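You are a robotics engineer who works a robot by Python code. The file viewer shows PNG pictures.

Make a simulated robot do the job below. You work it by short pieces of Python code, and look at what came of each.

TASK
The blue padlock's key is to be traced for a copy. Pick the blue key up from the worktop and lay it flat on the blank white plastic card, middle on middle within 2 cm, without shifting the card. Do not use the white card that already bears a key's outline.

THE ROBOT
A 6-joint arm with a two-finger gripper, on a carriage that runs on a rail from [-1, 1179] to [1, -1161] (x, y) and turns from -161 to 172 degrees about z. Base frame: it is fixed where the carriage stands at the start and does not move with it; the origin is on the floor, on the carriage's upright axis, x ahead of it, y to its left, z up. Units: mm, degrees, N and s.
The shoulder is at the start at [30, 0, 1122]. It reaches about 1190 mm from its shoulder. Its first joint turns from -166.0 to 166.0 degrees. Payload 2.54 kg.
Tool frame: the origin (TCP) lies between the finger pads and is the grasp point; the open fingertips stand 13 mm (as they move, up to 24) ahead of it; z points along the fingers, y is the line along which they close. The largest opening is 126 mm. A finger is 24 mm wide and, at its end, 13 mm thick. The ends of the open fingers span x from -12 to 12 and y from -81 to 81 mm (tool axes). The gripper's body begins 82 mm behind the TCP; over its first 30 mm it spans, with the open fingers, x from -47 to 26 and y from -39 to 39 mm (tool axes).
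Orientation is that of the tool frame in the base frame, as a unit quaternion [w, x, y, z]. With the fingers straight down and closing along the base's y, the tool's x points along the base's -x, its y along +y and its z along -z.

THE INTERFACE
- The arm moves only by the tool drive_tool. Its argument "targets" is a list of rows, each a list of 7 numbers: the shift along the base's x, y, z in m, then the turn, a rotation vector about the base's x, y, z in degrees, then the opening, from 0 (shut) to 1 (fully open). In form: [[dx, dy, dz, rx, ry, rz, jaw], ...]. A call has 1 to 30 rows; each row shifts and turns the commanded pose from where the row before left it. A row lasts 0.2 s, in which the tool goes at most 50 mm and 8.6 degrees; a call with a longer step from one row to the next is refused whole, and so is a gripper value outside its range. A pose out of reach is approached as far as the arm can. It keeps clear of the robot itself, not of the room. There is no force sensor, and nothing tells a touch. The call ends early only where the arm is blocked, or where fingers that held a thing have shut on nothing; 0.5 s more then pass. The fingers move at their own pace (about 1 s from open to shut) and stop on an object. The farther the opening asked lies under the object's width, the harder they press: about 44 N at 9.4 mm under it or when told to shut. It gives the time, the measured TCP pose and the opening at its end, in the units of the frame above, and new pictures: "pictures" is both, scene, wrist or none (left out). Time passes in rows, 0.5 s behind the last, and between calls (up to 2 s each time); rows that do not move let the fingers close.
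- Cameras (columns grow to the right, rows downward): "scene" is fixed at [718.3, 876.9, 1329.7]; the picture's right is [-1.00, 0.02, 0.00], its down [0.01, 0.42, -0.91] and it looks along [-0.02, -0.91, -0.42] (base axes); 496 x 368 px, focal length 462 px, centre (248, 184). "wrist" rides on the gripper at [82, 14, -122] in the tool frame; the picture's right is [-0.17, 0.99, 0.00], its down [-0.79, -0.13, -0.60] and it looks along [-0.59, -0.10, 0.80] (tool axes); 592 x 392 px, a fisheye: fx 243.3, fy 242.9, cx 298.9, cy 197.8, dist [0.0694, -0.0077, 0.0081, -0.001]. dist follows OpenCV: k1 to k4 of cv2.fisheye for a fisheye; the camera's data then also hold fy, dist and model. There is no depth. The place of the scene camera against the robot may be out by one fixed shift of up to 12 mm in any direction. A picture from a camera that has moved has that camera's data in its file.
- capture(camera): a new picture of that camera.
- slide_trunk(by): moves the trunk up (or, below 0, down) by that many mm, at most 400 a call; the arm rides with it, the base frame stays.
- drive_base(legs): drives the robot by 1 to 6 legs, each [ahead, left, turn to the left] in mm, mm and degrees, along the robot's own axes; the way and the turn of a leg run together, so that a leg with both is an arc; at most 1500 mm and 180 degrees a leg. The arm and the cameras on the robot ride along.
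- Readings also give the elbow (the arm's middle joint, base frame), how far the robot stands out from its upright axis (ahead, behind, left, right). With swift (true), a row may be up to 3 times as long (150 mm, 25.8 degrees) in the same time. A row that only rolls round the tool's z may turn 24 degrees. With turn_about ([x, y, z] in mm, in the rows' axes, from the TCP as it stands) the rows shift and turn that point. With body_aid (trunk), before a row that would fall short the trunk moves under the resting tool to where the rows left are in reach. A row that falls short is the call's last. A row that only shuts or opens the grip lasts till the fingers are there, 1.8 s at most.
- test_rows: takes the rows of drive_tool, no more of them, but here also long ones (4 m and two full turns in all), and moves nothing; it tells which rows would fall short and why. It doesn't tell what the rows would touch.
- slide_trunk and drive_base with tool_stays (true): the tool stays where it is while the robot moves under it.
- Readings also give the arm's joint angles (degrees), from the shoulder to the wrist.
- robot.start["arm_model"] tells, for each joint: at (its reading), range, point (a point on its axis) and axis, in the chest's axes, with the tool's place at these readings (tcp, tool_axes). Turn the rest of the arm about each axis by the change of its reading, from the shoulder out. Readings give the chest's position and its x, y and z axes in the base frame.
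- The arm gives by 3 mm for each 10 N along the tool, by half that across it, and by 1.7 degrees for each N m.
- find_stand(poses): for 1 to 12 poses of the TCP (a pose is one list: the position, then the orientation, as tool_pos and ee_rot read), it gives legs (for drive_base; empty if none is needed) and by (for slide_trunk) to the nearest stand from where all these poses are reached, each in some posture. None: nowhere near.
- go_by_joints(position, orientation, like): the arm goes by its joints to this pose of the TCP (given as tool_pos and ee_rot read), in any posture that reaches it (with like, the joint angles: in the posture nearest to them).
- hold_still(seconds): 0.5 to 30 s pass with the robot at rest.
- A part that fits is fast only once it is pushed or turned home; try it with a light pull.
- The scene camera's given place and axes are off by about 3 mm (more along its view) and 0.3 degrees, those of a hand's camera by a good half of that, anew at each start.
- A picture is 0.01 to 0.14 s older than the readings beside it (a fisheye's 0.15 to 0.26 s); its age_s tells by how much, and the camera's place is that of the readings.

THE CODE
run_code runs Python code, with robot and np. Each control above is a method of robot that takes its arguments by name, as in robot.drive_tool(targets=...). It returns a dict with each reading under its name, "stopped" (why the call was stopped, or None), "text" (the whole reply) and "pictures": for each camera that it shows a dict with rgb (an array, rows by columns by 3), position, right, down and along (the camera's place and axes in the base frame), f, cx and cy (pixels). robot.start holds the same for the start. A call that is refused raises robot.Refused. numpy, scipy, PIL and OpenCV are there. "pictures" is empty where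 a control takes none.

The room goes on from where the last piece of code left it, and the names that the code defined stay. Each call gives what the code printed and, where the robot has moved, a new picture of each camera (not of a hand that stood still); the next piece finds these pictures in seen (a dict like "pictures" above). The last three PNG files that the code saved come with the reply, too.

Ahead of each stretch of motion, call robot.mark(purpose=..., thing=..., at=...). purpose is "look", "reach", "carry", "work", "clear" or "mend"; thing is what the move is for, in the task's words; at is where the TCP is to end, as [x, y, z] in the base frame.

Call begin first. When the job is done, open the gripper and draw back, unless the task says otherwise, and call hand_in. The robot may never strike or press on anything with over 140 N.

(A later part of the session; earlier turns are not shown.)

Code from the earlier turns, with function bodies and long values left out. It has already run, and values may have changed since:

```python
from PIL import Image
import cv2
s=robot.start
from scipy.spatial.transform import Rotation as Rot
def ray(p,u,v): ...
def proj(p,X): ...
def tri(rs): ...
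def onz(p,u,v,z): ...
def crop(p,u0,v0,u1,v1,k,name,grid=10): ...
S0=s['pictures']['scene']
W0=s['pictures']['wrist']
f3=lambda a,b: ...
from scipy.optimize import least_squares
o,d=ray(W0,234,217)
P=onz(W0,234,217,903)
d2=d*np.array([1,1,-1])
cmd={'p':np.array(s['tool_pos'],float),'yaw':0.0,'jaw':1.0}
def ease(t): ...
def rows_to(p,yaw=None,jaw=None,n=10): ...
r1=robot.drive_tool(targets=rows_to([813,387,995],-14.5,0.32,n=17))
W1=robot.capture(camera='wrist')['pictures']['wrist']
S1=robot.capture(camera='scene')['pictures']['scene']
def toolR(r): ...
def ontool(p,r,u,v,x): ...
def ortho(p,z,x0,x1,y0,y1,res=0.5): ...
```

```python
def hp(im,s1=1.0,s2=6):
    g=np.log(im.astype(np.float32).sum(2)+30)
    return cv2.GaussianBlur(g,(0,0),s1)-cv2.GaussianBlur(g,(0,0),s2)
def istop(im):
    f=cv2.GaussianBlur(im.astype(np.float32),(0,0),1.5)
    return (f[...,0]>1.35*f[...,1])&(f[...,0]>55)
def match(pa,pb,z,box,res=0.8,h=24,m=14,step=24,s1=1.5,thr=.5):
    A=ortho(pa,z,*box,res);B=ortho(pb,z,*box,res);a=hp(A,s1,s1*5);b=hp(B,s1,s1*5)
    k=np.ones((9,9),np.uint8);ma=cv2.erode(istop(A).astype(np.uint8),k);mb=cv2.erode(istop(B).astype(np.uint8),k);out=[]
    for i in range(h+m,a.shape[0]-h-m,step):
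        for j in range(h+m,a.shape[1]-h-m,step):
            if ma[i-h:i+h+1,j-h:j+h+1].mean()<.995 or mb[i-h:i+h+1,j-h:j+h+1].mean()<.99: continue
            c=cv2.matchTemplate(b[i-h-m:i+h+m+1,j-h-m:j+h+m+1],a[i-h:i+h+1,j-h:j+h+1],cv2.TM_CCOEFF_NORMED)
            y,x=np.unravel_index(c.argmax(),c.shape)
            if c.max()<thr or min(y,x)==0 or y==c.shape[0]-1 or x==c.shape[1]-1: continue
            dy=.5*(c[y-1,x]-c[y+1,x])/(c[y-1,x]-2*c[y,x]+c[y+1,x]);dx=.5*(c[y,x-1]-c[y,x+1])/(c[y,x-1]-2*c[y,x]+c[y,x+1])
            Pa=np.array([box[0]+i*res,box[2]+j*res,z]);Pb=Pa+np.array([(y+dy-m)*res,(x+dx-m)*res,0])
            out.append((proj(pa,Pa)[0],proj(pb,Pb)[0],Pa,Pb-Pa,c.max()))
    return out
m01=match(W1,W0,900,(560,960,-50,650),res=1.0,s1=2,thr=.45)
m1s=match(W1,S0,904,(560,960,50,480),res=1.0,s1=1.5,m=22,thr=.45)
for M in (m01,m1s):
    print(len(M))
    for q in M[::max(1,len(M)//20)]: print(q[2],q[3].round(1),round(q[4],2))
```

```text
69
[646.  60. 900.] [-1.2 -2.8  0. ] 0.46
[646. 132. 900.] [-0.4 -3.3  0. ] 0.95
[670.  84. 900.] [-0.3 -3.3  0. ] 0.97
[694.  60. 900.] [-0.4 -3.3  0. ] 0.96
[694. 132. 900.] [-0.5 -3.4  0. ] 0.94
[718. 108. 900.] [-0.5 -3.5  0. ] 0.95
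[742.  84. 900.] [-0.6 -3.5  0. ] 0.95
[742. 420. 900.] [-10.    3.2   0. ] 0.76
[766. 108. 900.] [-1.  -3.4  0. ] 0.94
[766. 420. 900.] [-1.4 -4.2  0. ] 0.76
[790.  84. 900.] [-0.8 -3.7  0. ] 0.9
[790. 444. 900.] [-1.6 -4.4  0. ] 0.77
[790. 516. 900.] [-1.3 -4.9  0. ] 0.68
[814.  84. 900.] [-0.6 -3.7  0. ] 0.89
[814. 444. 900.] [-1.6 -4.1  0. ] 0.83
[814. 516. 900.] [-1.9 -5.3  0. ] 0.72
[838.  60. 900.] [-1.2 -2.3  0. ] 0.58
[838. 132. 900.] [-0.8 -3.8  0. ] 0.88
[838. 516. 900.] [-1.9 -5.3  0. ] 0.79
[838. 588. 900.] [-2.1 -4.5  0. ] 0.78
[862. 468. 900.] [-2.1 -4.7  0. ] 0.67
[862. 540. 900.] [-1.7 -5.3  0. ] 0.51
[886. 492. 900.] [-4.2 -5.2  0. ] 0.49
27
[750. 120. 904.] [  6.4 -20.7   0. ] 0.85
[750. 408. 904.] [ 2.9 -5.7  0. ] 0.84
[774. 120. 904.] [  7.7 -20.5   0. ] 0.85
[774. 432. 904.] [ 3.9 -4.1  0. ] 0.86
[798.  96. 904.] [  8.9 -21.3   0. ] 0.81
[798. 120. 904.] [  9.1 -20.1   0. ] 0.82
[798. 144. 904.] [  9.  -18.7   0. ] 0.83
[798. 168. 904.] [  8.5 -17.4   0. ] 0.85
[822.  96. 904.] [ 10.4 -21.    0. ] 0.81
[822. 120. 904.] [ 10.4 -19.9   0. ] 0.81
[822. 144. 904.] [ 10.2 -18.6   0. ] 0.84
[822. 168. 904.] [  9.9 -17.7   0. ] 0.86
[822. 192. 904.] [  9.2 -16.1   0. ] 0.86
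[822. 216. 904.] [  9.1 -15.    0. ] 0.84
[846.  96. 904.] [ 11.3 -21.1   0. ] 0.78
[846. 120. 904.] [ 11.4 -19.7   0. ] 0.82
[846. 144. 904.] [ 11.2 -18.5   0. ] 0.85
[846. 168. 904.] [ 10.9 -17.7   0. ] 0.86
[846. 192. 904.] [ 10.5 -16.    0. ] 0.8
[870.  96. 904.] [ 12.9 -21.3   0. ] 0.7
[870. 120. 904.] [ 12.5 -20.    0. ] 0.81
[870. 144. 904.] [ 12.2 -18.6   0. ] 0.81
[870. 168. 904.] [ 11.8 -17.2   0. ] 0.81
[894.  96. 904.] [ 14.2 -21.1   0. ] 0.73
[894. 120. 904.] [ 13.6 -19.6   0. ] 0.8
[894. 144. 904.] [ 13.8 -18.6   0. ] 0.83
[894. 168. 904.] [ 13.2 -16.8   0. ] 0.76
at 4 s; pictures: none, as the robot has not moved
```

```python
def fixcam(p,dt,dr):
    q=dict(p);Rm=Rot.from_rotvec(np.radians(dr)).as_matrix()
    q['position']=np.array(p['position'])+dt
    for k in('right','down','along'):q[k]=Rm@np.array(p[k])
    return q
R0=toolR(s)
def camR(p):return np.stack([p['right'],p['down'],p['along']],1)
Ct=toolR(r1).T@camR(W1); ct=toolR(r1).T@(W1['position']-np.array(r1['tool_pos']))
print(Ct.round(4),ct,(R0.T@camR(W0)).round(4),R0.T@(W0['position']-np.array(s['tool_pos'])))
WT=dict(W1);WT.update(position=ct,right=Ct[:,0],down=Ct[:,1],along=Ct[:,2])
views={'W0':(W0,s),'W1':(W1,r1)}
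m01=match(W1,W0,900,(560,960,-150,650),res=1.0,s1=2,thr=.7,h=16,step=16)
m1s=match(W1,S0,907,(560,1000,20,500),res=1.0,s1=1.5,m=22,thr=.7,h=16,step=16)
links=[('W1','W0',m01),('W1','S',m1s)]
def cams(x):
    C={'S':fixcam(S0,x[6:9],x[9:12]),'T':fixcam(WT,x[0:3],x[3:6])}
    for i,(n,(p,r)) in enumerate(views.items()):
        R=toolR(r);e=x[20+6*i:26+6*i]
        C[n]=fixcam(p,R@x[0:3]+e[:3],R@x[3:6]+e[3:])
    return C
def onz_many(p,uv,z):
    return np.array([onz(p,u,v,z) for u,v in uv])
def resid(x,show=False):
    C=cams(x);z=x[12];out=[x[0:3]/2,x[3:6]/.2,x[6:9]/7,x[9:12]/.3]
    for i in range(len(views)):
        e=x[20+6*i:26+6*i];out+=[e[:3]/.3,e[3:]/.06]
    for a,b,M in links:
        P=onz_many(C[a],[q[0] for q in M],z);e=(proj(C[b],P)-np.array([q[1] for q in M])).ravel()
        if show:print(a,b,len(M),'median px',np.median(abs(e)).round(3))
        out.append(e/.3)
    y0,z0,y1,z1,w=x[13:18]
    F=np.array([[w,-y0,z0],[-w,-y0,z0],[w,y0,z0],[-w,y0,z0],[w,-y1,z1],[-w,-y1,z1],[w,y1,z1],[-w,y1,z1]])
    U=np.array([[191,177.5],[203.3,202],[402.7,145.7],[400.7,175],[263,158.3],[271,186],[323,149],[326,178]])
    sg=np.array([[.7,.7],[.7,1.5],[.7,.7],[.7,5],[.7,.7],[.7,1.2],[.7,.7],[.7,1.5]])
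    e=proj(C['T'],F)-U;out.append((e/sg).ravel())
    if show:print(e.round(1).tolist())
    G=np.vstack([F[:2]@R0.T+s['tool_pos'],F[4:5]@toolR(r1).T+r1['tool_pos']])
    e=proj(C['S'],G)-np.array([[360,80.4],[347.3,80.4],[176.5,263.2]]);out.append(e.ravel()/.5)
    if show:print(e.round(1).tolist())
    out.append([(z0-13)/.5,(z1-23.8)/.4,(w-12)/.3,x[18],x[19]])
    return np.concatenate(out)
def fit():
    x0=np.zeros(20+6*len(views));x0[12:18]=[900,70,13,20,24,12]
    R=least_squares(resid,x0,loss='soft_l1');x=R.x;sd=np.sqrt(np.diag(np.linalg.inv(R.jac.T@R.jac)))
    resid(x,True);np.set_printoptions(suppress=True)
    print('wrist',x[:6].round(2),sd[:6].round(2));print('scene',x[6:12].round(2));print('z',x[12].round(2),sd[12].round(2),'fingers',x[13:18].round(2));print(x[20:].round(2))
    return x
X=fit();C=cams(X);zt=X[12]
z=zt+2.5;p=C['W1']
a=onz(p,293.3,129,z);b=onz(p,319.8,126.5,z);c=onz(p,305.3,115.8,z);t=onz(p,312,174.5,z)
print(((a+b)/2).round(1),np.linalg.norm(a-b).round(1),c.round(1),t.round(1),np.degrees(np.arctan2(*(t-c)[[1,0]])).round(1))
print('label',tri([ray(C['W0'],474.3,228.3),ray(C['W1'],306.8,132),ray(C['S'],162.4,320)]))
print('card',[onz(C['S'],*q,zt+1).round(0) for q in [(241.3,149.5),(267,149),(268.5,154),(241.6,154.8)]])
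```

```text
[[-1.659e-01 -7.926e-01 -5.867e-01]
 [ 9.862e-01 -1.329e-01 -9.930e-02]
 [ 8.000e-04 -5.951e-01  8.037e-01]] [  81.72365723   12.96548584 -122.65227281] [[-1.661e-01 -7.905e-01 -5.896e-01]
 [ 9.861e-01 -1.336e-01 -9.860e-02]
 [-8.000e-04 -5.977e-01  8.016e-01]] [  81.6   12.8 -122.2]
W1 W0 229 median px 0.078
W1 S 128 median px 0.062
[[-0.1, 0.1], [0.2, 2.3], [0.2, 0.6], [-0.0, 2.5], [0.1, -0.4], [-0.1, 0.5], [-0.4, -0.1], [0.3, 0.8]]
[[-0.3, 0.3], [0.7, 0.3], [0.8, 0.1]]
wrist [ 0.12  2.79  0.25 -0.09 -0.11 -0.16] [0.52 0.27 0.77 0.05 0.05 0.07]
scene [  3.34  -3.22 -15.74   0.05   0.07  -0.46]
z 898.14 0.71 fingers [71.03 13.1  20.16 23.71 11.83]
[-0.03  0.03 -0.03  0.01  0.01 -0.01 -0.13  0.   -0.09 -0.01  0.01  0.03]
[813.7 396.6 900.6] 24.8 [802.5 400.1 900.6] [863.2 382.  900.6] -16.6
label (array([817.80499965, 395.284306  , 900.03046943]), [0.6, 0.3, 0.3])
card [array([ 703., -245.,  899.]), array([ 637., -246.,  899.]), array([ 635., -210.,  899.]), array([ 703., -207.,  899.])]
at 4 s; pictures: none, as the robot has not moved
```

```python
robot.mark(purpose='reach',thing='blue key',at=[815.6,396,922])
r2=robot.drive_tool(targets=rows_to([815.6,396.1,937],-16.6,0.32,n=5))
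print(r2['text'][:170])
c2=robot.capture(camera='wrist');W2=c2['pictures']['wrist']; S2=robot.capture(camera='scene')['pictures']['scene']
print(c2['text'][:300]); print({k:v for k,v in W2.items() if k!='rgb'})
crop(W2,220,90,380,250,7,'a.png')
crop(S2,110,260,210,350,10,'b.png')
```

```text
time: 5.3
tool_pos: [815.6, 395.3, 938.4]
ee_rot: [0.0, 0.144, 0.99, -0.001]
finger_gap: 38.3
joint angles: [-26.8, 62.6, 0.0, 111.9, -0.2, 90.1, 43.4]
elbow: [382.6, 178
taken
{'position': array([ 740.3,  433.7, 1059.3]), 'right': array([ 0.4404,  0.8978, -0.0043]), 'down': array([ 0.7203, -0.3504,  0.5986]), 'along': array([ 0.536 , -0.2668, -0.8009]), 'f': 243.3, 'cx': 298.9, 'cy': 197.8, 'fy': 242.9, 'dist': array([ 0.0694, -0.0077,  0.0081, -0.001 ]), 'model': 'fisheye', 'age_s': 0.193}
at 5 s; pictures: scene, wrist, a.png, b.png
```

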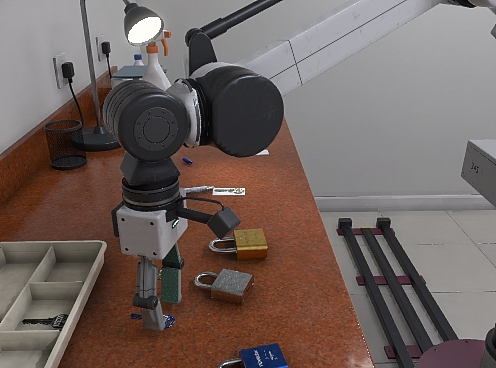

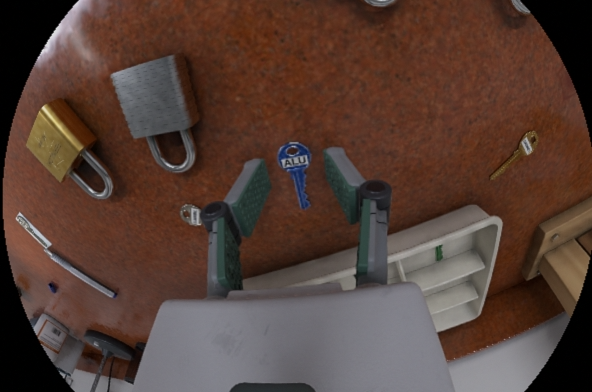

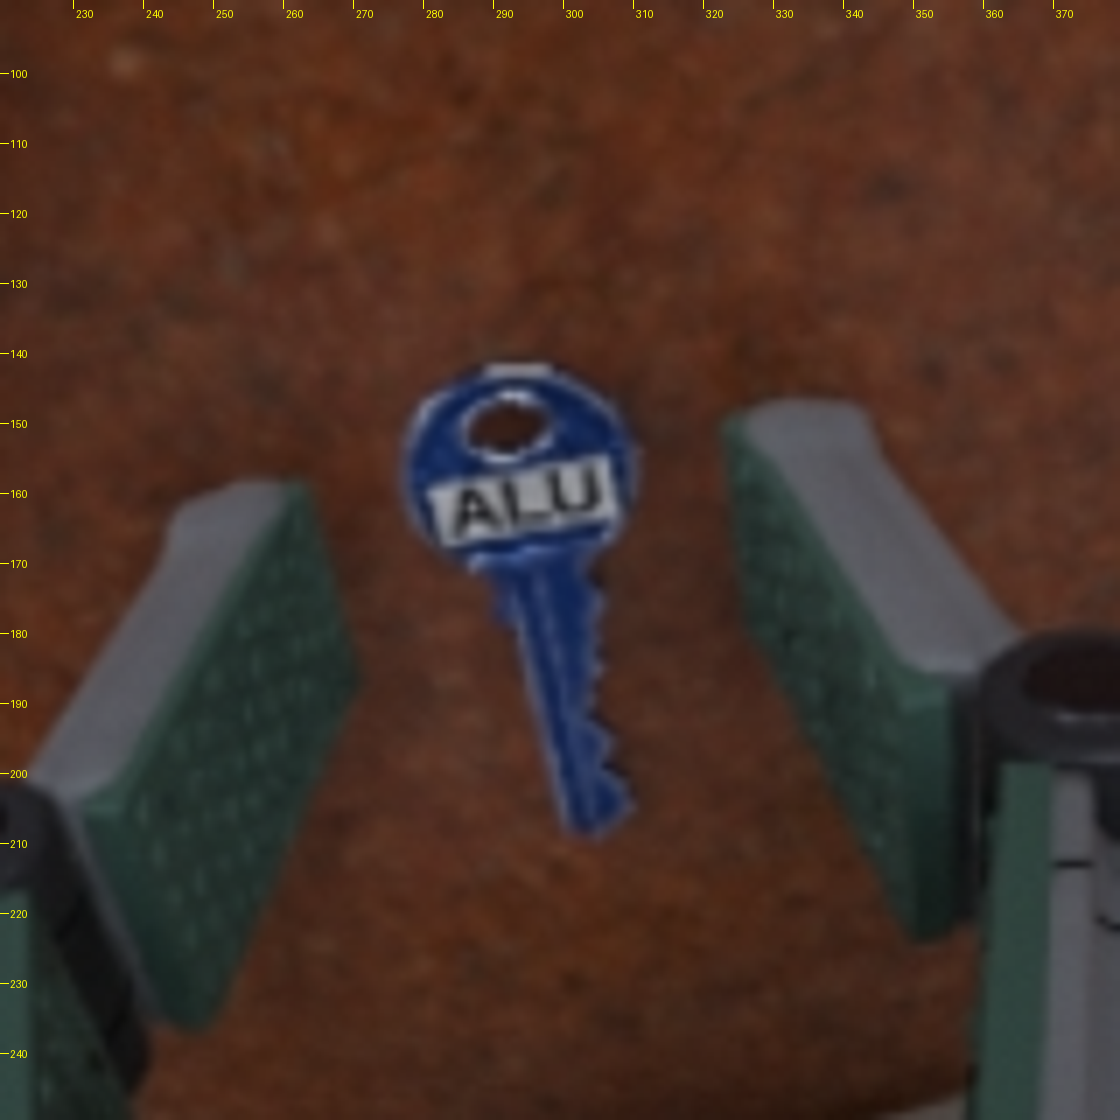

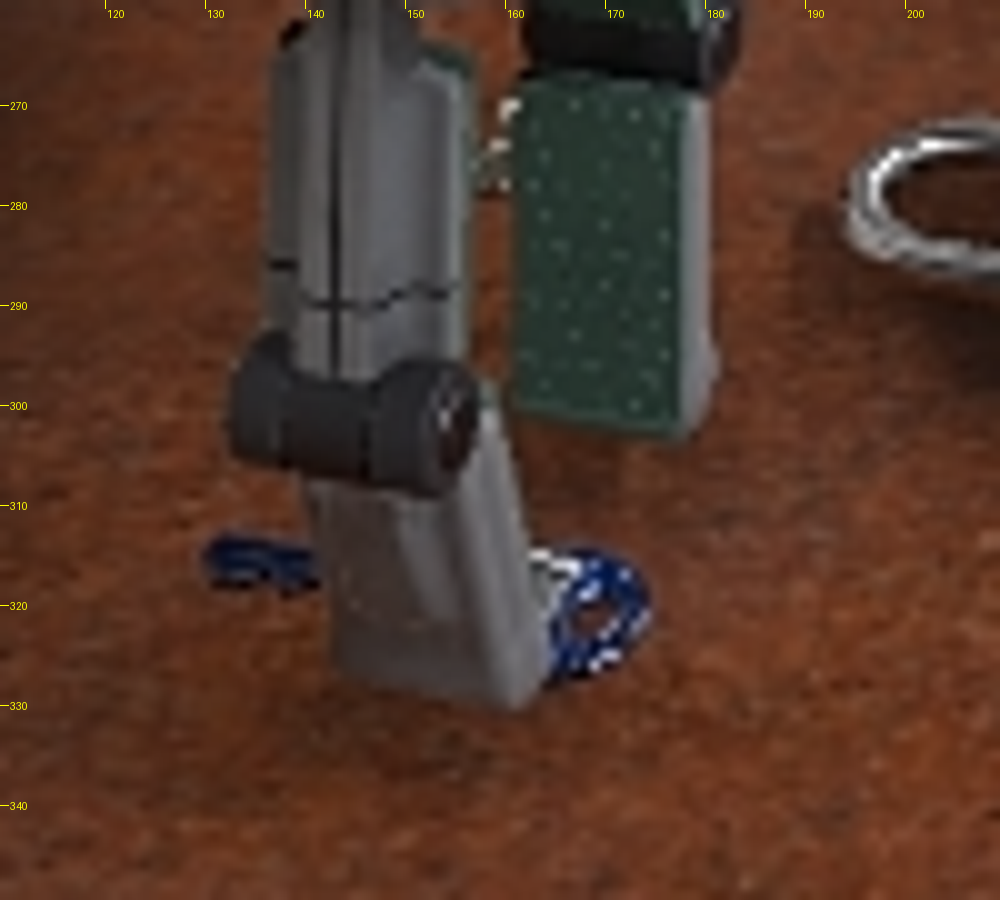

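```python
print((toolR(r2).T@camR(W2)).round(4),toolR(r2).T@(W2['position']-np.array(r2['tool_pos'])))
views['W2']=(W2,r2)
m12=match(W1,W2,898,(640,960,150,620),res=0.7,s1=1.5,thr=.8,h=18,step=22,m=8)
links.append(('W1','W2',m12))
X=fit();C=cams(X);zt=X[12]
def toolpose(pc):
    R=camR(pc)@np.linalg.inv(camR(C['T']));return pc['position']-R@C['T']['position'],R
tp,Rt=toolpose(C['W2']);print('tool',tp.round(2))
for y in(-20,20):
    for x in(-12,12): print('tip gap',x,y,((tp+Rt@[x,y,X[16]])[2]-zt).round(2))
z=zt+2.2;p=C['W2']
a=onz(p,277,158,z);b=onz(p,310.5,153.5,z);c=onz(p,292,141.7,z);t=onz(p,304,209.2,z)
for q in((a+b)/2,c,t):print(q.round(1),(Rt.T@(q-tp)).round(1))
print(np.linalg.norm(a-b))
print('label',tri([ray(C['W0'],474.3,228.3),ray(C['W1'],306.8,132),ray(C['W2'],294.5,161.2),ray(C['S'],162.4,320)]))
print('tip in scene',proj(C['S'],[tp+Rt@[12,-20.2,X[16]],tp+Rt@[-12,-20.2,X[16]]]))
print('tip by two cameras',tri([ray(C['S'],177.7,303.7),ray(C['W2'],263,158.3)]),tri([ray(C['S'],160.5,301.2),ray(C['W2'],271,186)]))
```

```text
[[-0.1664 -0.7904 -0.5896]
 [ 0.9861 -0.1319 -0.1015]
 [ 0.0024 -0.5981  0.8013]] [  83.08443163   15.11796746 -120.95405855]
W1 W0 229 median px 0.079
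W1 S 128 median px 0.061
W1 W2 135 median px 0.04
[[-0.1, -0.1], [0.1, 2.2], [0.2, 0.7], [-0.1, 2.6], [0.1, -0.5], [-0.1, 0.4], [-0.3, -0.2], [0.3, 0.8]]
[[-0.4, 0.3], [0.6, 0.3], [0.3, -0.0]]
wrist [ 0.27  2.63 -0.01 -0.11 -0.11 -0.24] [0.53 0.27 0.82 0.05 0.05 0.08]
scene [  2.19  -3.09 -15.78   0.05   0.07  -0.4 ]
z 898.1 0.69 fingers [71.14 13.07 20.19 23.73 11.85]
[-0.07 -0.01 -0.14 -0.02  0.03 -0.03 -0.61  0.29 -0.42 -0.03  0.02  0.01
  0.41 -0.22  1.2   0.06 -0.07  0.05]
tool [815.82 397.29 938.3 ]
tip gap -12 -20 16.58
tip gap 12 -20 16.47
tip gap -12 20 16.47
tip gap 12 20 16.36
[812.9 396.9 900.3] [ 2.9 -1.1 38. ]
[802.4 400.9 900.3] [14.1 -0.3 37.9]
[862.3 382.2 900.3] [-48.7  -1.2  38.2]
24.937676898419546
label (array([817.20589311, 395.50494828, 900.02924013]), [0.6, 0.2, 0.2, 0.3])
tip in scene [[177.31712755 303.82119285]
 [160.59387158 300.74722225]]
tip by two cameras (array([798.46107233, 381.29792639, 915.05450686]), [0.4, 0.4]) (array([821.79221143, 374.29526669, 913.78632594]), [0.1, 0.1])
at 5 s; pictures: none, as the robot has not moved
```

```python
T=dict(C['T'])
def side(img,x,y0,y1,z0,z1,res=0.08):
    ys=np.arange(y0,y1,res);zs=np.arange(z0,z1,res);Z,Y=np.meshgrid(zs,ys,indexing='ij')
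    uv=proj(T,np.stack([np.full(Z.size,x),Y.ravel(),Z.ravel()],1)).astype(np.float32)
    im=cv2.remap(img,uv[:,0].reshape(Z.shape),uv[:,1].reshape(Z.shape),cv2.INTER_CUBIC)
    im=np.clip(im*1.7,0,255).astype(np.uint8)
    for z in range(int(np.ceil(z0/2)*2),int(z1),2):
        i=int((z-z0)/res);im[i,::8]=(255,255,0);cv2.putText(im,str(z),(2,i),0,.4,(255,255,0))
    return im
Image.fromarray(np.vstack([side(W2['rgb'],11.85,-45,45,5,30),np.hstack([side(W0['rgb'],11.85,-100,-55,-5,20),side(W0['rgb'],11.85,55,100,-5,20)])[:,:1125]])).save('a.png')
```

```text
at 5 s; pictures: a.png
```

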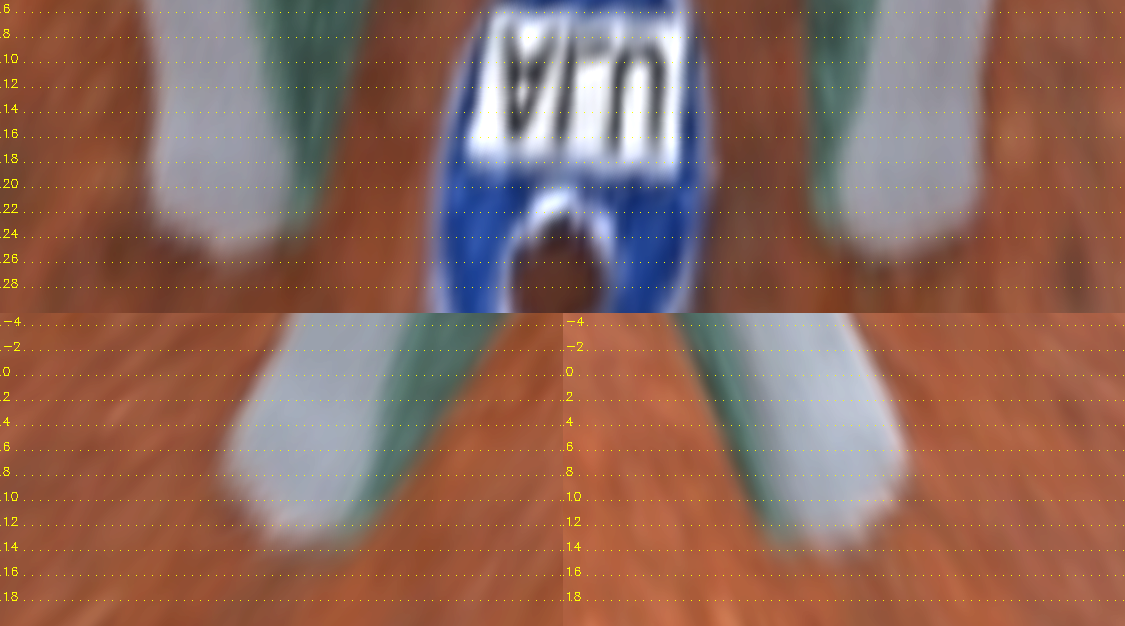

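```python
robot.mark(purpose='reach',thing='blue key',at=[814.6,395.5,921.6])
rows=rows_to([814.6,395.5,921.6],n=4)
rows+=[[0,0,0,0,0,0,j] for j in (.32,.27,.22,.18,.15,.15)];cmd['jaw']=.15
r3=robot.drive_tool(targets=rows)
print(r3['text'][:200],r3['stopped'])
W3=robot.capture(camera='wrist')['pictures']['wrist']; S3=robot.capture(camera='scene')['pictures']['scene']
print(W3['position'])
crop(W3,220,100,380,260,7,'a.png')
crop(S3,110,260,210,350,10,'b.png')
```

```text
time: 8.9
tool_pos: [815.1, 394.3, 923.6]
ee_rot: [0.0, 0.144, 0.99, -0.001]
finger_gap: 17.2
joint angles: [-26.7, 63.3, 0.0, 113.3, -0.1, 90.0, 43.3]
elbow: [387.7, 177.6, 1322.8]
joints allow a tur stopped in row 9: the held thing left the tool; the commanded pose is now the measured one
[ 739.4  430.2 1046.6]
at 9 s; pictures: scene, wrist, a.png, b.png
```

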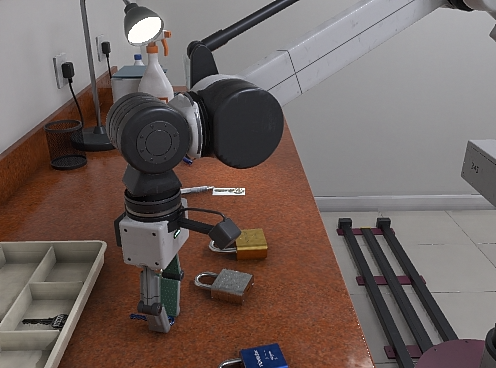

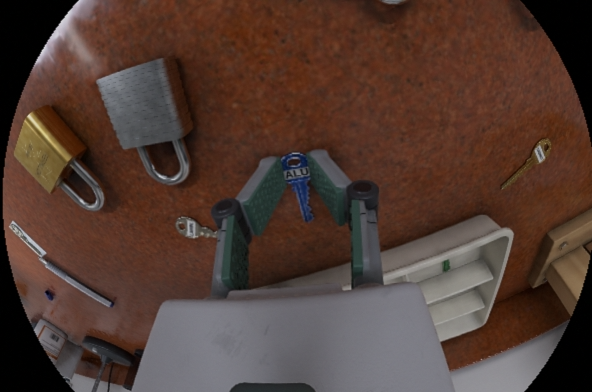

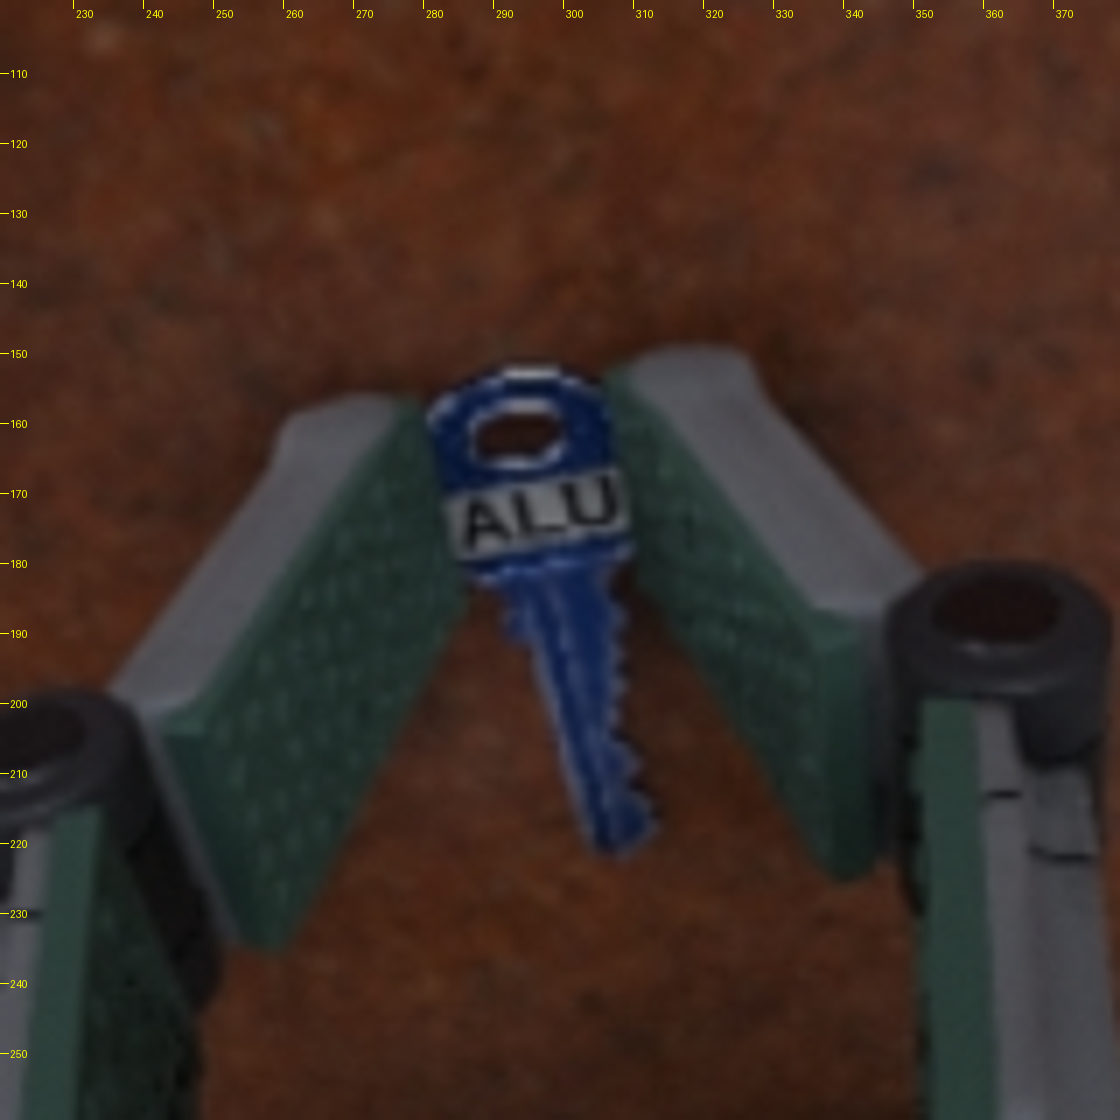

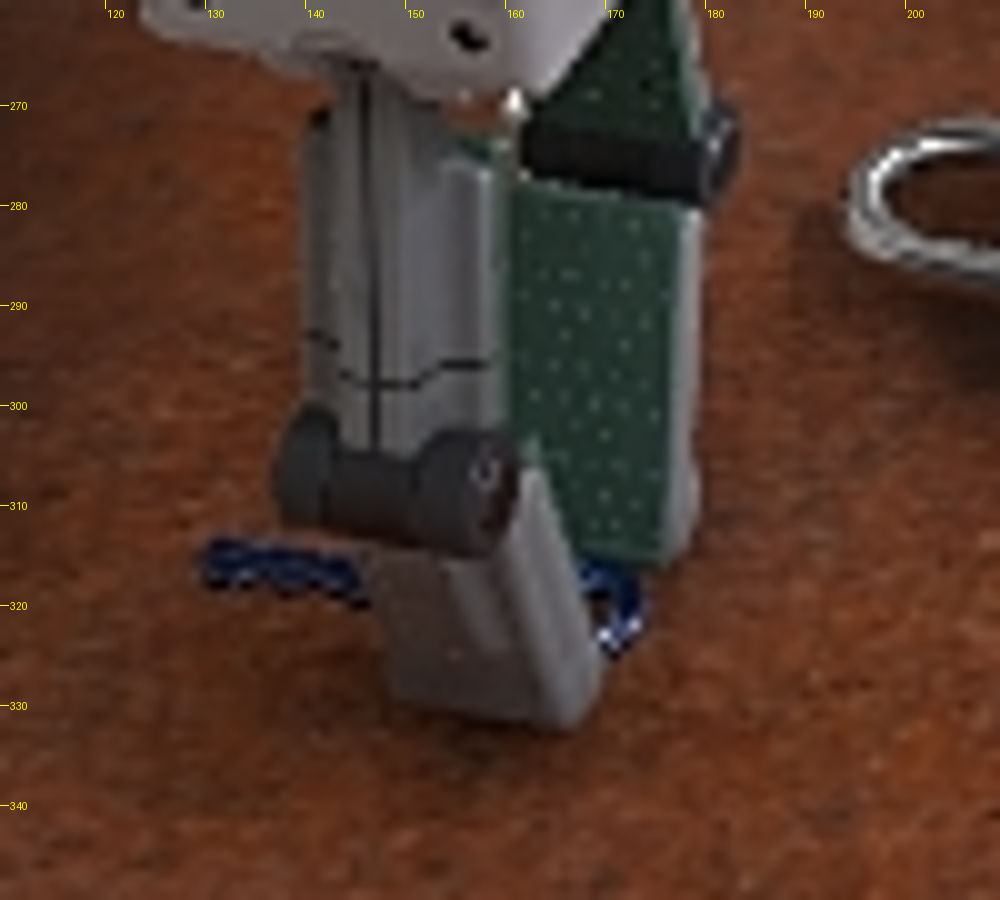

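```python
def relpose(pref,pnew,rnew,box,z,excl=None,**kw):
    R=toolR(rnew);p0=fixcam(pnew,R@X[:3],R@X[3:6])
    M=match(pref,p0,z,box,**{**dict(res=0.6,s1=1.5,thr=.8,h=18,step=20,m=10),**kw})
    P=np.array([q[2] for q in M]);U=np.array([q[1] for q in M])
    f=lambda e:(proj(fixcam(p0,e[:3],e[3:]),P)-U).ravel()/.15
    o=least_squares(f,np.zeros(6),loss='cauchy');print(len(M),'corr',o.x.round(2),'med px',(np.median(abs(o.fun))*.15).round(3))
    return fixcam(p0,o.x[:3],o.x[3:])
C3=relpose(C['W2'],W3,r3,(680,920,230,560),zt)
tp3,R3=toolpose(C3);print('tool2',tp.round(2),'tool3',tp3.round(2),'above top',(tp3[2]-zt).round(2),Rot.from_matrix(R3@Rt.T).as_rotvec(degrees=True).round(2))
print('tool1',toolpose(C['W1'])[0].round(2),'tool0',toolpose(C['W0'])[0].round(2))
for z in (zt+1.5,zt+2.2,zt+3):
    c=onz(C3,293.7,151.8,z);t=onz(C3,307.5,222.3,z);print(c.round(1),t.round(1),np.linalg.norm(c-t).round(1))
Image.fromarray(np.vstack([side(W2['rgb'],11.85,-45,45,-10,30),side(W3['rgb'],11.85,-45,45,-10,30)])).save('a.png')
Image.fromarray(np.vstack([side(w['rgb'],11.85,-95,95,-90,30,res=.25) for w in (W0,W2,W3)])).save('b.png')
crop(W3,255,140,335,200,15,'c.png')
```

```text
139 corr [ 0.73  1.68 -1.94 -0.    0.01 -0.01] med px 0.04
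tool2 [815.82 397.29 938.3 ] tool3 [815.02 395.73 922.28] above top 24.18 [ 0.11  0.07 -0.14]
tool1 [812.75 386.93 994.38] tool0 [ 480.52   24.55 1129.77]
[802.7 400.5 899.6] [863.5 382.4 899.6] 63.5
[802.4 400.7 900.3] [862.9 382.7 900.3] 63.2
[802.  400.9 901.1] [862.2 382.9 901.1] 62.8
at 9 s; pictures: a.png, b.png, c.png
```

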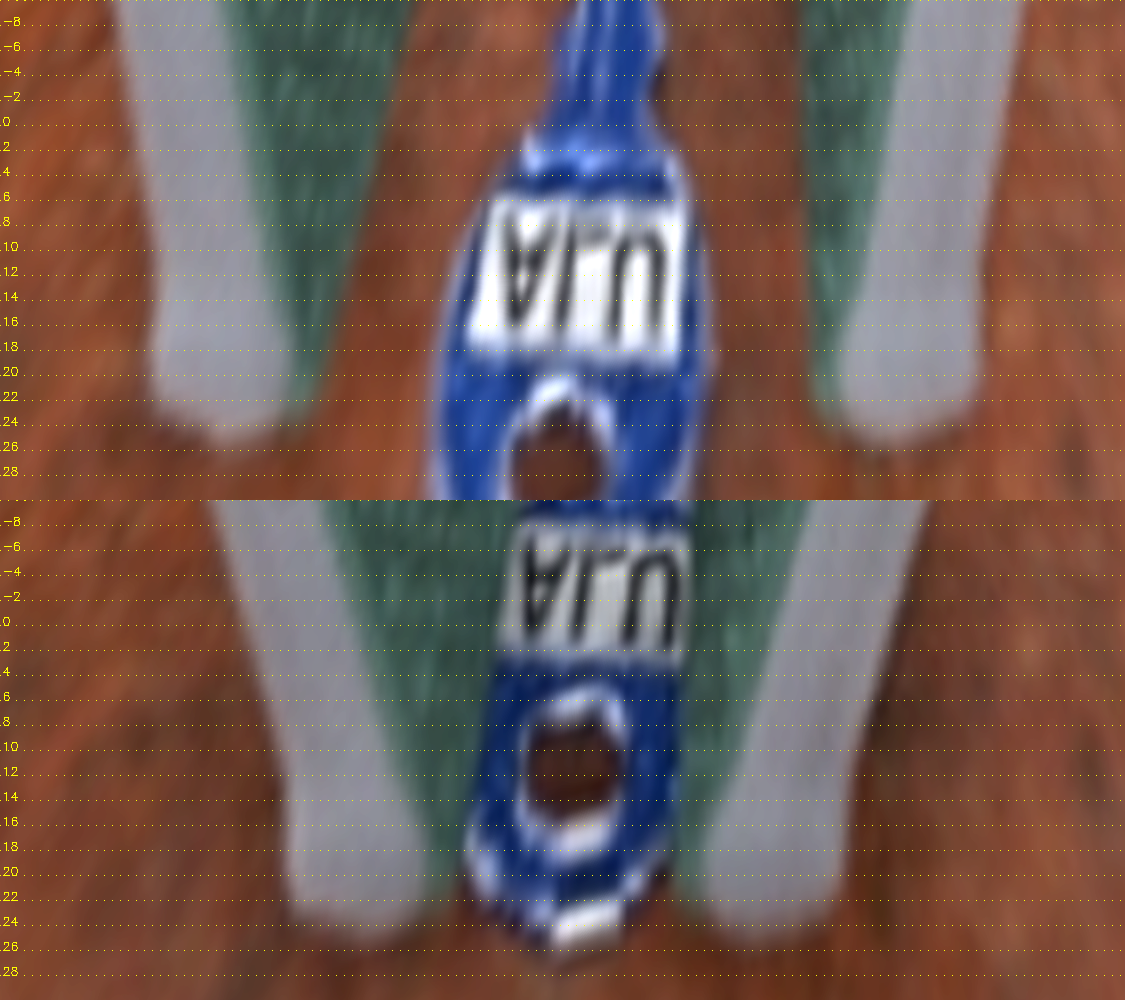

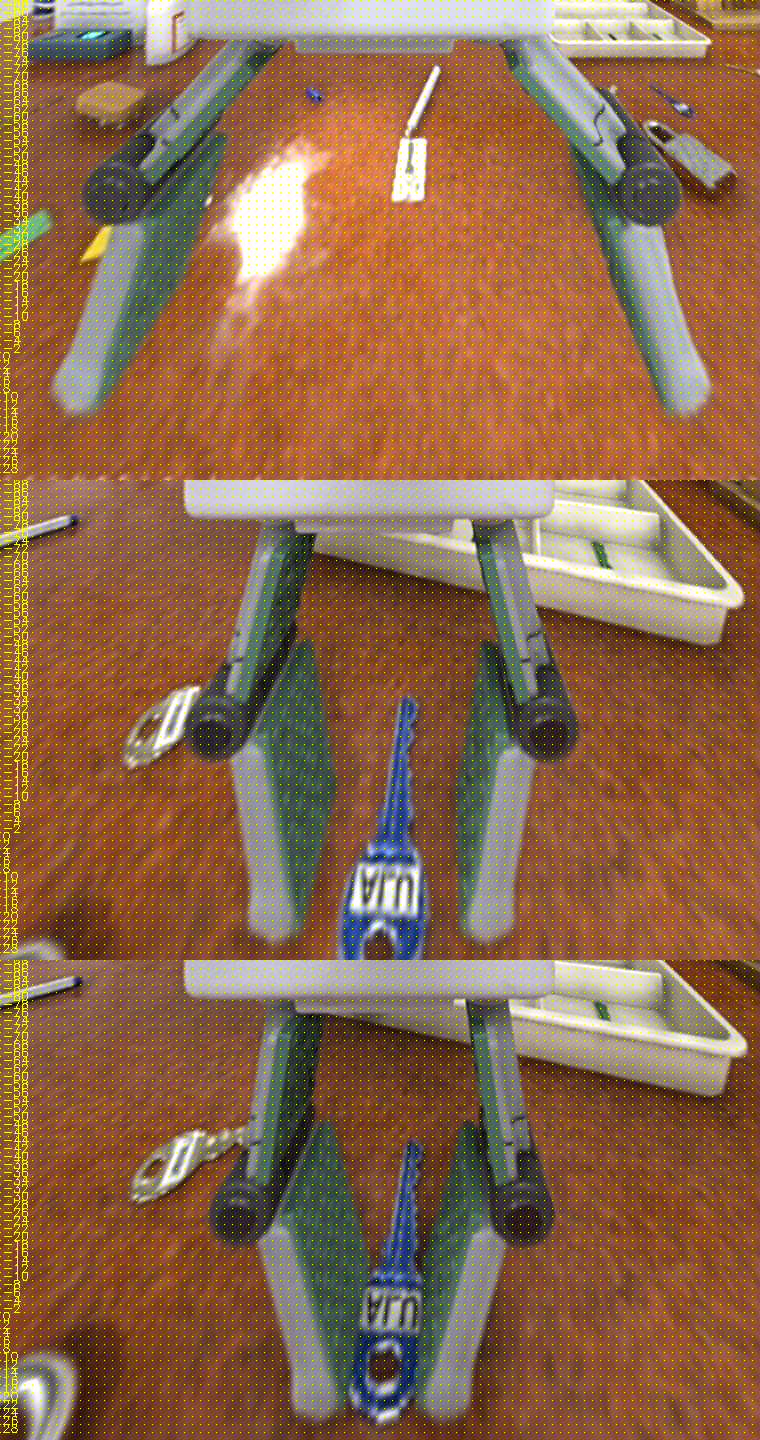

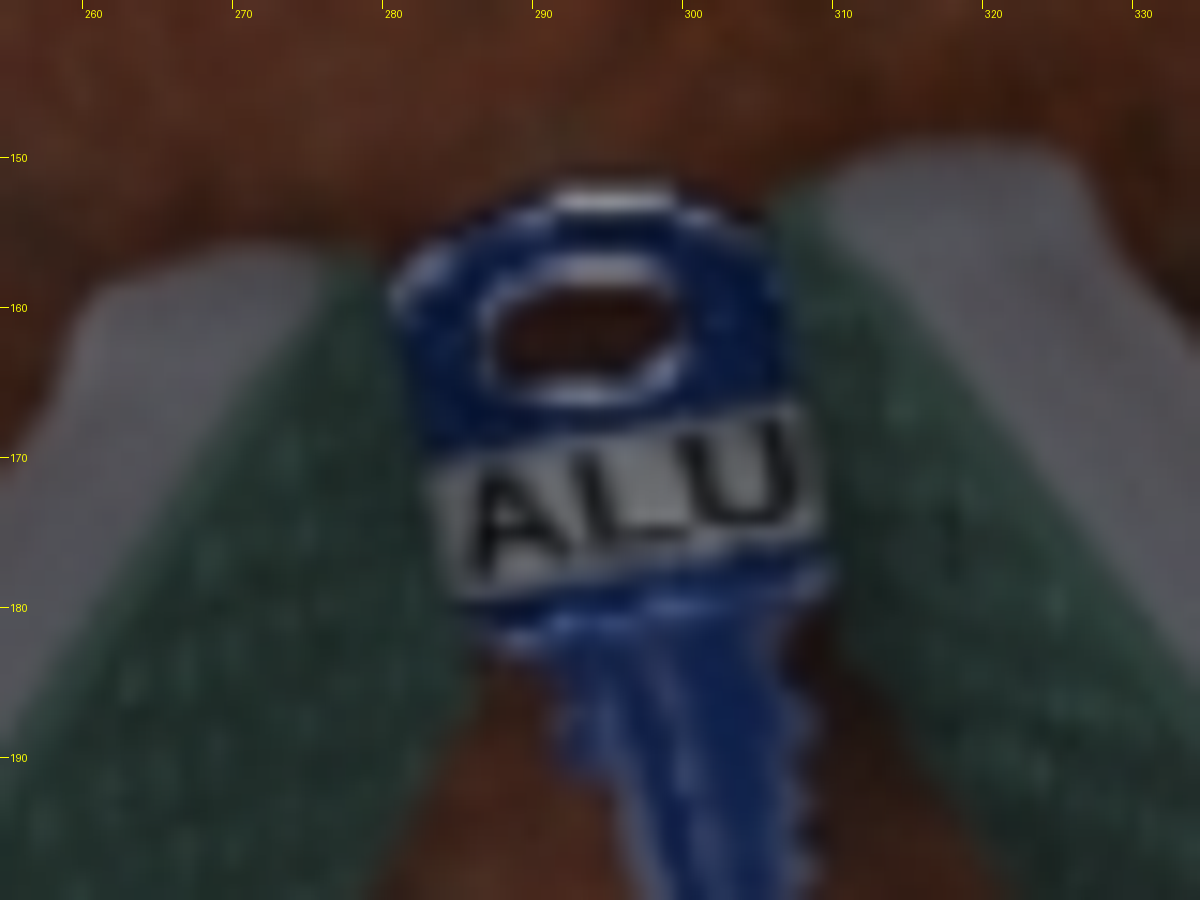

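```python
W3b=seen['wrist'];print(W3b['position'])
C3b=relpose(C['W2'],W3b,r3,(680,920,230,560),zt);print('now',toolpose(C3b)[0].round(2))
# key's top by photo-consistency of the label
def ncc(a,b):
    a=a-a.mean();b=b-b.mean();return (a*b).sum()/np.sqrt((a*a).sum()*(b*b).sum())
def g(p,z,box,sg):return cv2.GaussianBlur(ortho(p,z,*box,0.25).astype(np.float32)[...,1],(0,0),sigmaX=sg[1],sigmaY=sg[0])
for nm,box in [('label',(810,824,384,407)),('top a',(830,880,395,430)),('top b',(770,800,375,430)),('top c',(790,850,335,372))]:
    for n,sg in (('S',(2,3)),('W1',(2,2))):
        zs=np.arange(-2,5,.1);v=[ncc(g(C['W2'],zt+d,box,sg),g(C[n],zt+d,box,(.5,.5))) for d in zs];print(nm,n,zs[np.argmax(v)].round(1),round(max(v),3))
box=(790,875,365,420)
ims=[np.clip(ortho(p,zt+2,*box,0.1)*1.6,0,255).astype(np.uint8) for p in (C['W2'],C3b)]
for im in ims:
    for x in range(790,875,5): im[(x-790)*10,::10]=255;cv2.putText(im,str(x),(2,(x-790)*10),0,.4,(255,255,0))
    for y in range(365,420,5): im[::10,(y-365)*10]=255;cv2.putText(im,str(y),((y-365)*10,12),0,.4,(255,255,0))
Image.fromarray(np.hstack(ims)).save('a.png')
print(robot.test_rows(targets=[[0,0,.015,0,0,0,.3],[.018,-.004,0,0,0,-90,.56],[0,0,-.02,0,0,0,.56],[0,0,.08,0,0,0,.4],[-.163,-.62,0,0,0,18,.4],[0,0,-.08,0,0,0,.4]])['text'])
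```

```text
[ 739.4  430.2 1046.6]
143 corr [ 0.73  1.68 -1.94  0.    0.01 -0.01] med px 0.039
now [815.01 395.73 922.28]
label S 2.1 0.803
label W1 1.8 0.931
top a S 4.9 0.059
top a W1 0.6 -0.191
top b S 0.0 0.847
top b W1 -1.4 0.91
top c S 0.8 0.056
top c W1 4.9 0.294
every row is in reach
at 9 s; pictures: scene, wrist, a.png
```

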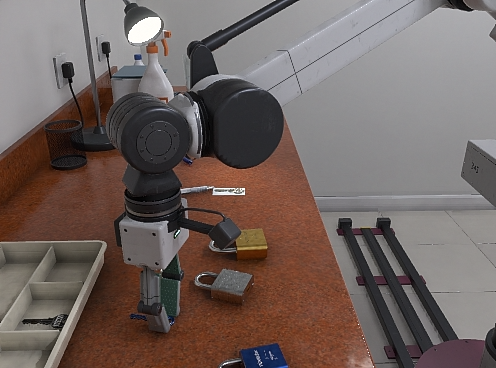

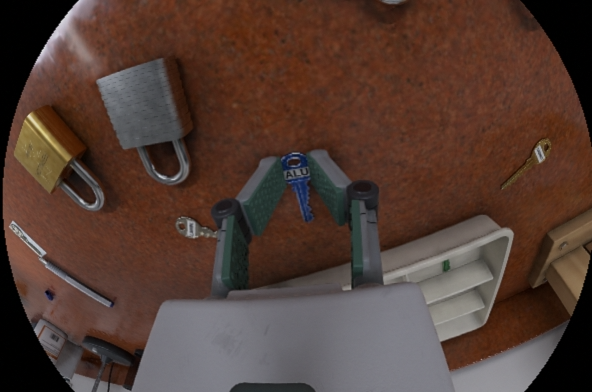

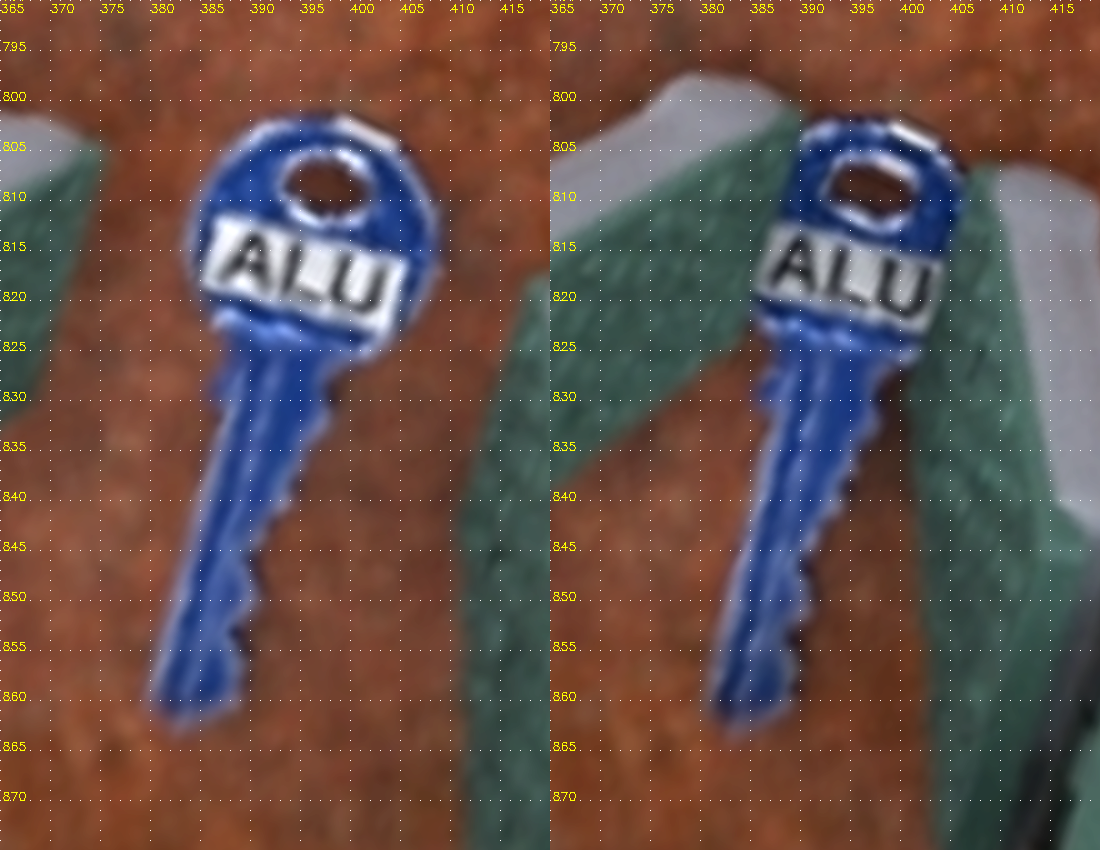

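```python
robot.mark(purpose='mend',thing='blue key',at=[832.5,391.5,919])
cmd.update(p=np.array([815.0,395.7,922.3]),yaw=-16.6,jaw=.15)
rows=[[0,0,.008,0,0,0,.15]]
n=11;dz=[6,3,1,0,0,0,0,0,-1,-3,-5]
for i in range(n): rows.append([.0175/n,-.0042/n,dz[i]/1000,0,0,-89.1/n,.15+(.56-.15)*min(1,(i+1)/7)])
rows+=[[0,0,d/1000,0,0,0,.56] for d in(-6,-4.3,-2.3)]
cmd['p']=cmd['p']+np.array(rows)[:,:3].sum(0)*1000;cmd.update(yaw=-105.7,jaw=.56);print(cmd)
r4=robot.drive_tool(targets=rows);print(r4['text'][:170],r4['stopped'])
S4=robot.capture(camera='scene')['pictures']['scene'];W4=robot.capture(camera='wrist')['pictures']['wrist'];print(W4['position'])
C4=relpose(C['W2'],W4,r4,(680,920,230,600),zt)
tp4,R4=toolpose(C4);print('tool',tp4.round(2),'above',(tp4[2]-zt).round(2))
crop(W4,205,120,395,250,6,'a.png')
crop(S4,100,265,200,345,11,'b.png')
Image.fromarray(side(W4['rgb'],11.85,-55,55,-5,30,res=.09)).save('c.png')
```

```text
{'p': array([832.5, 391.5, 918.7]), 'yaw': -105.7, 'jaw': 0.56}
time: 12.1
tool_pos: [832.7, 389.7, 922.4]
ee_rot: [0.0, 0.799, 0.602, 0.001]
finger_gap: 68.8
joint angles: [-25.9, 65.6, 0.0, 111.1, 0.0, 90.0, 131.9]
elbow: [392.3, 17 None
[ 869.9  466.1 1044.4]
38 corr [-3.38  0.96  0.94 -0.01 -0.24  0.09] med px 0.061
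tool [832.2  391.81 922.65] above 24.55
at 12 s; pictures: scene, wrist, a.png, b.png, c.png
```

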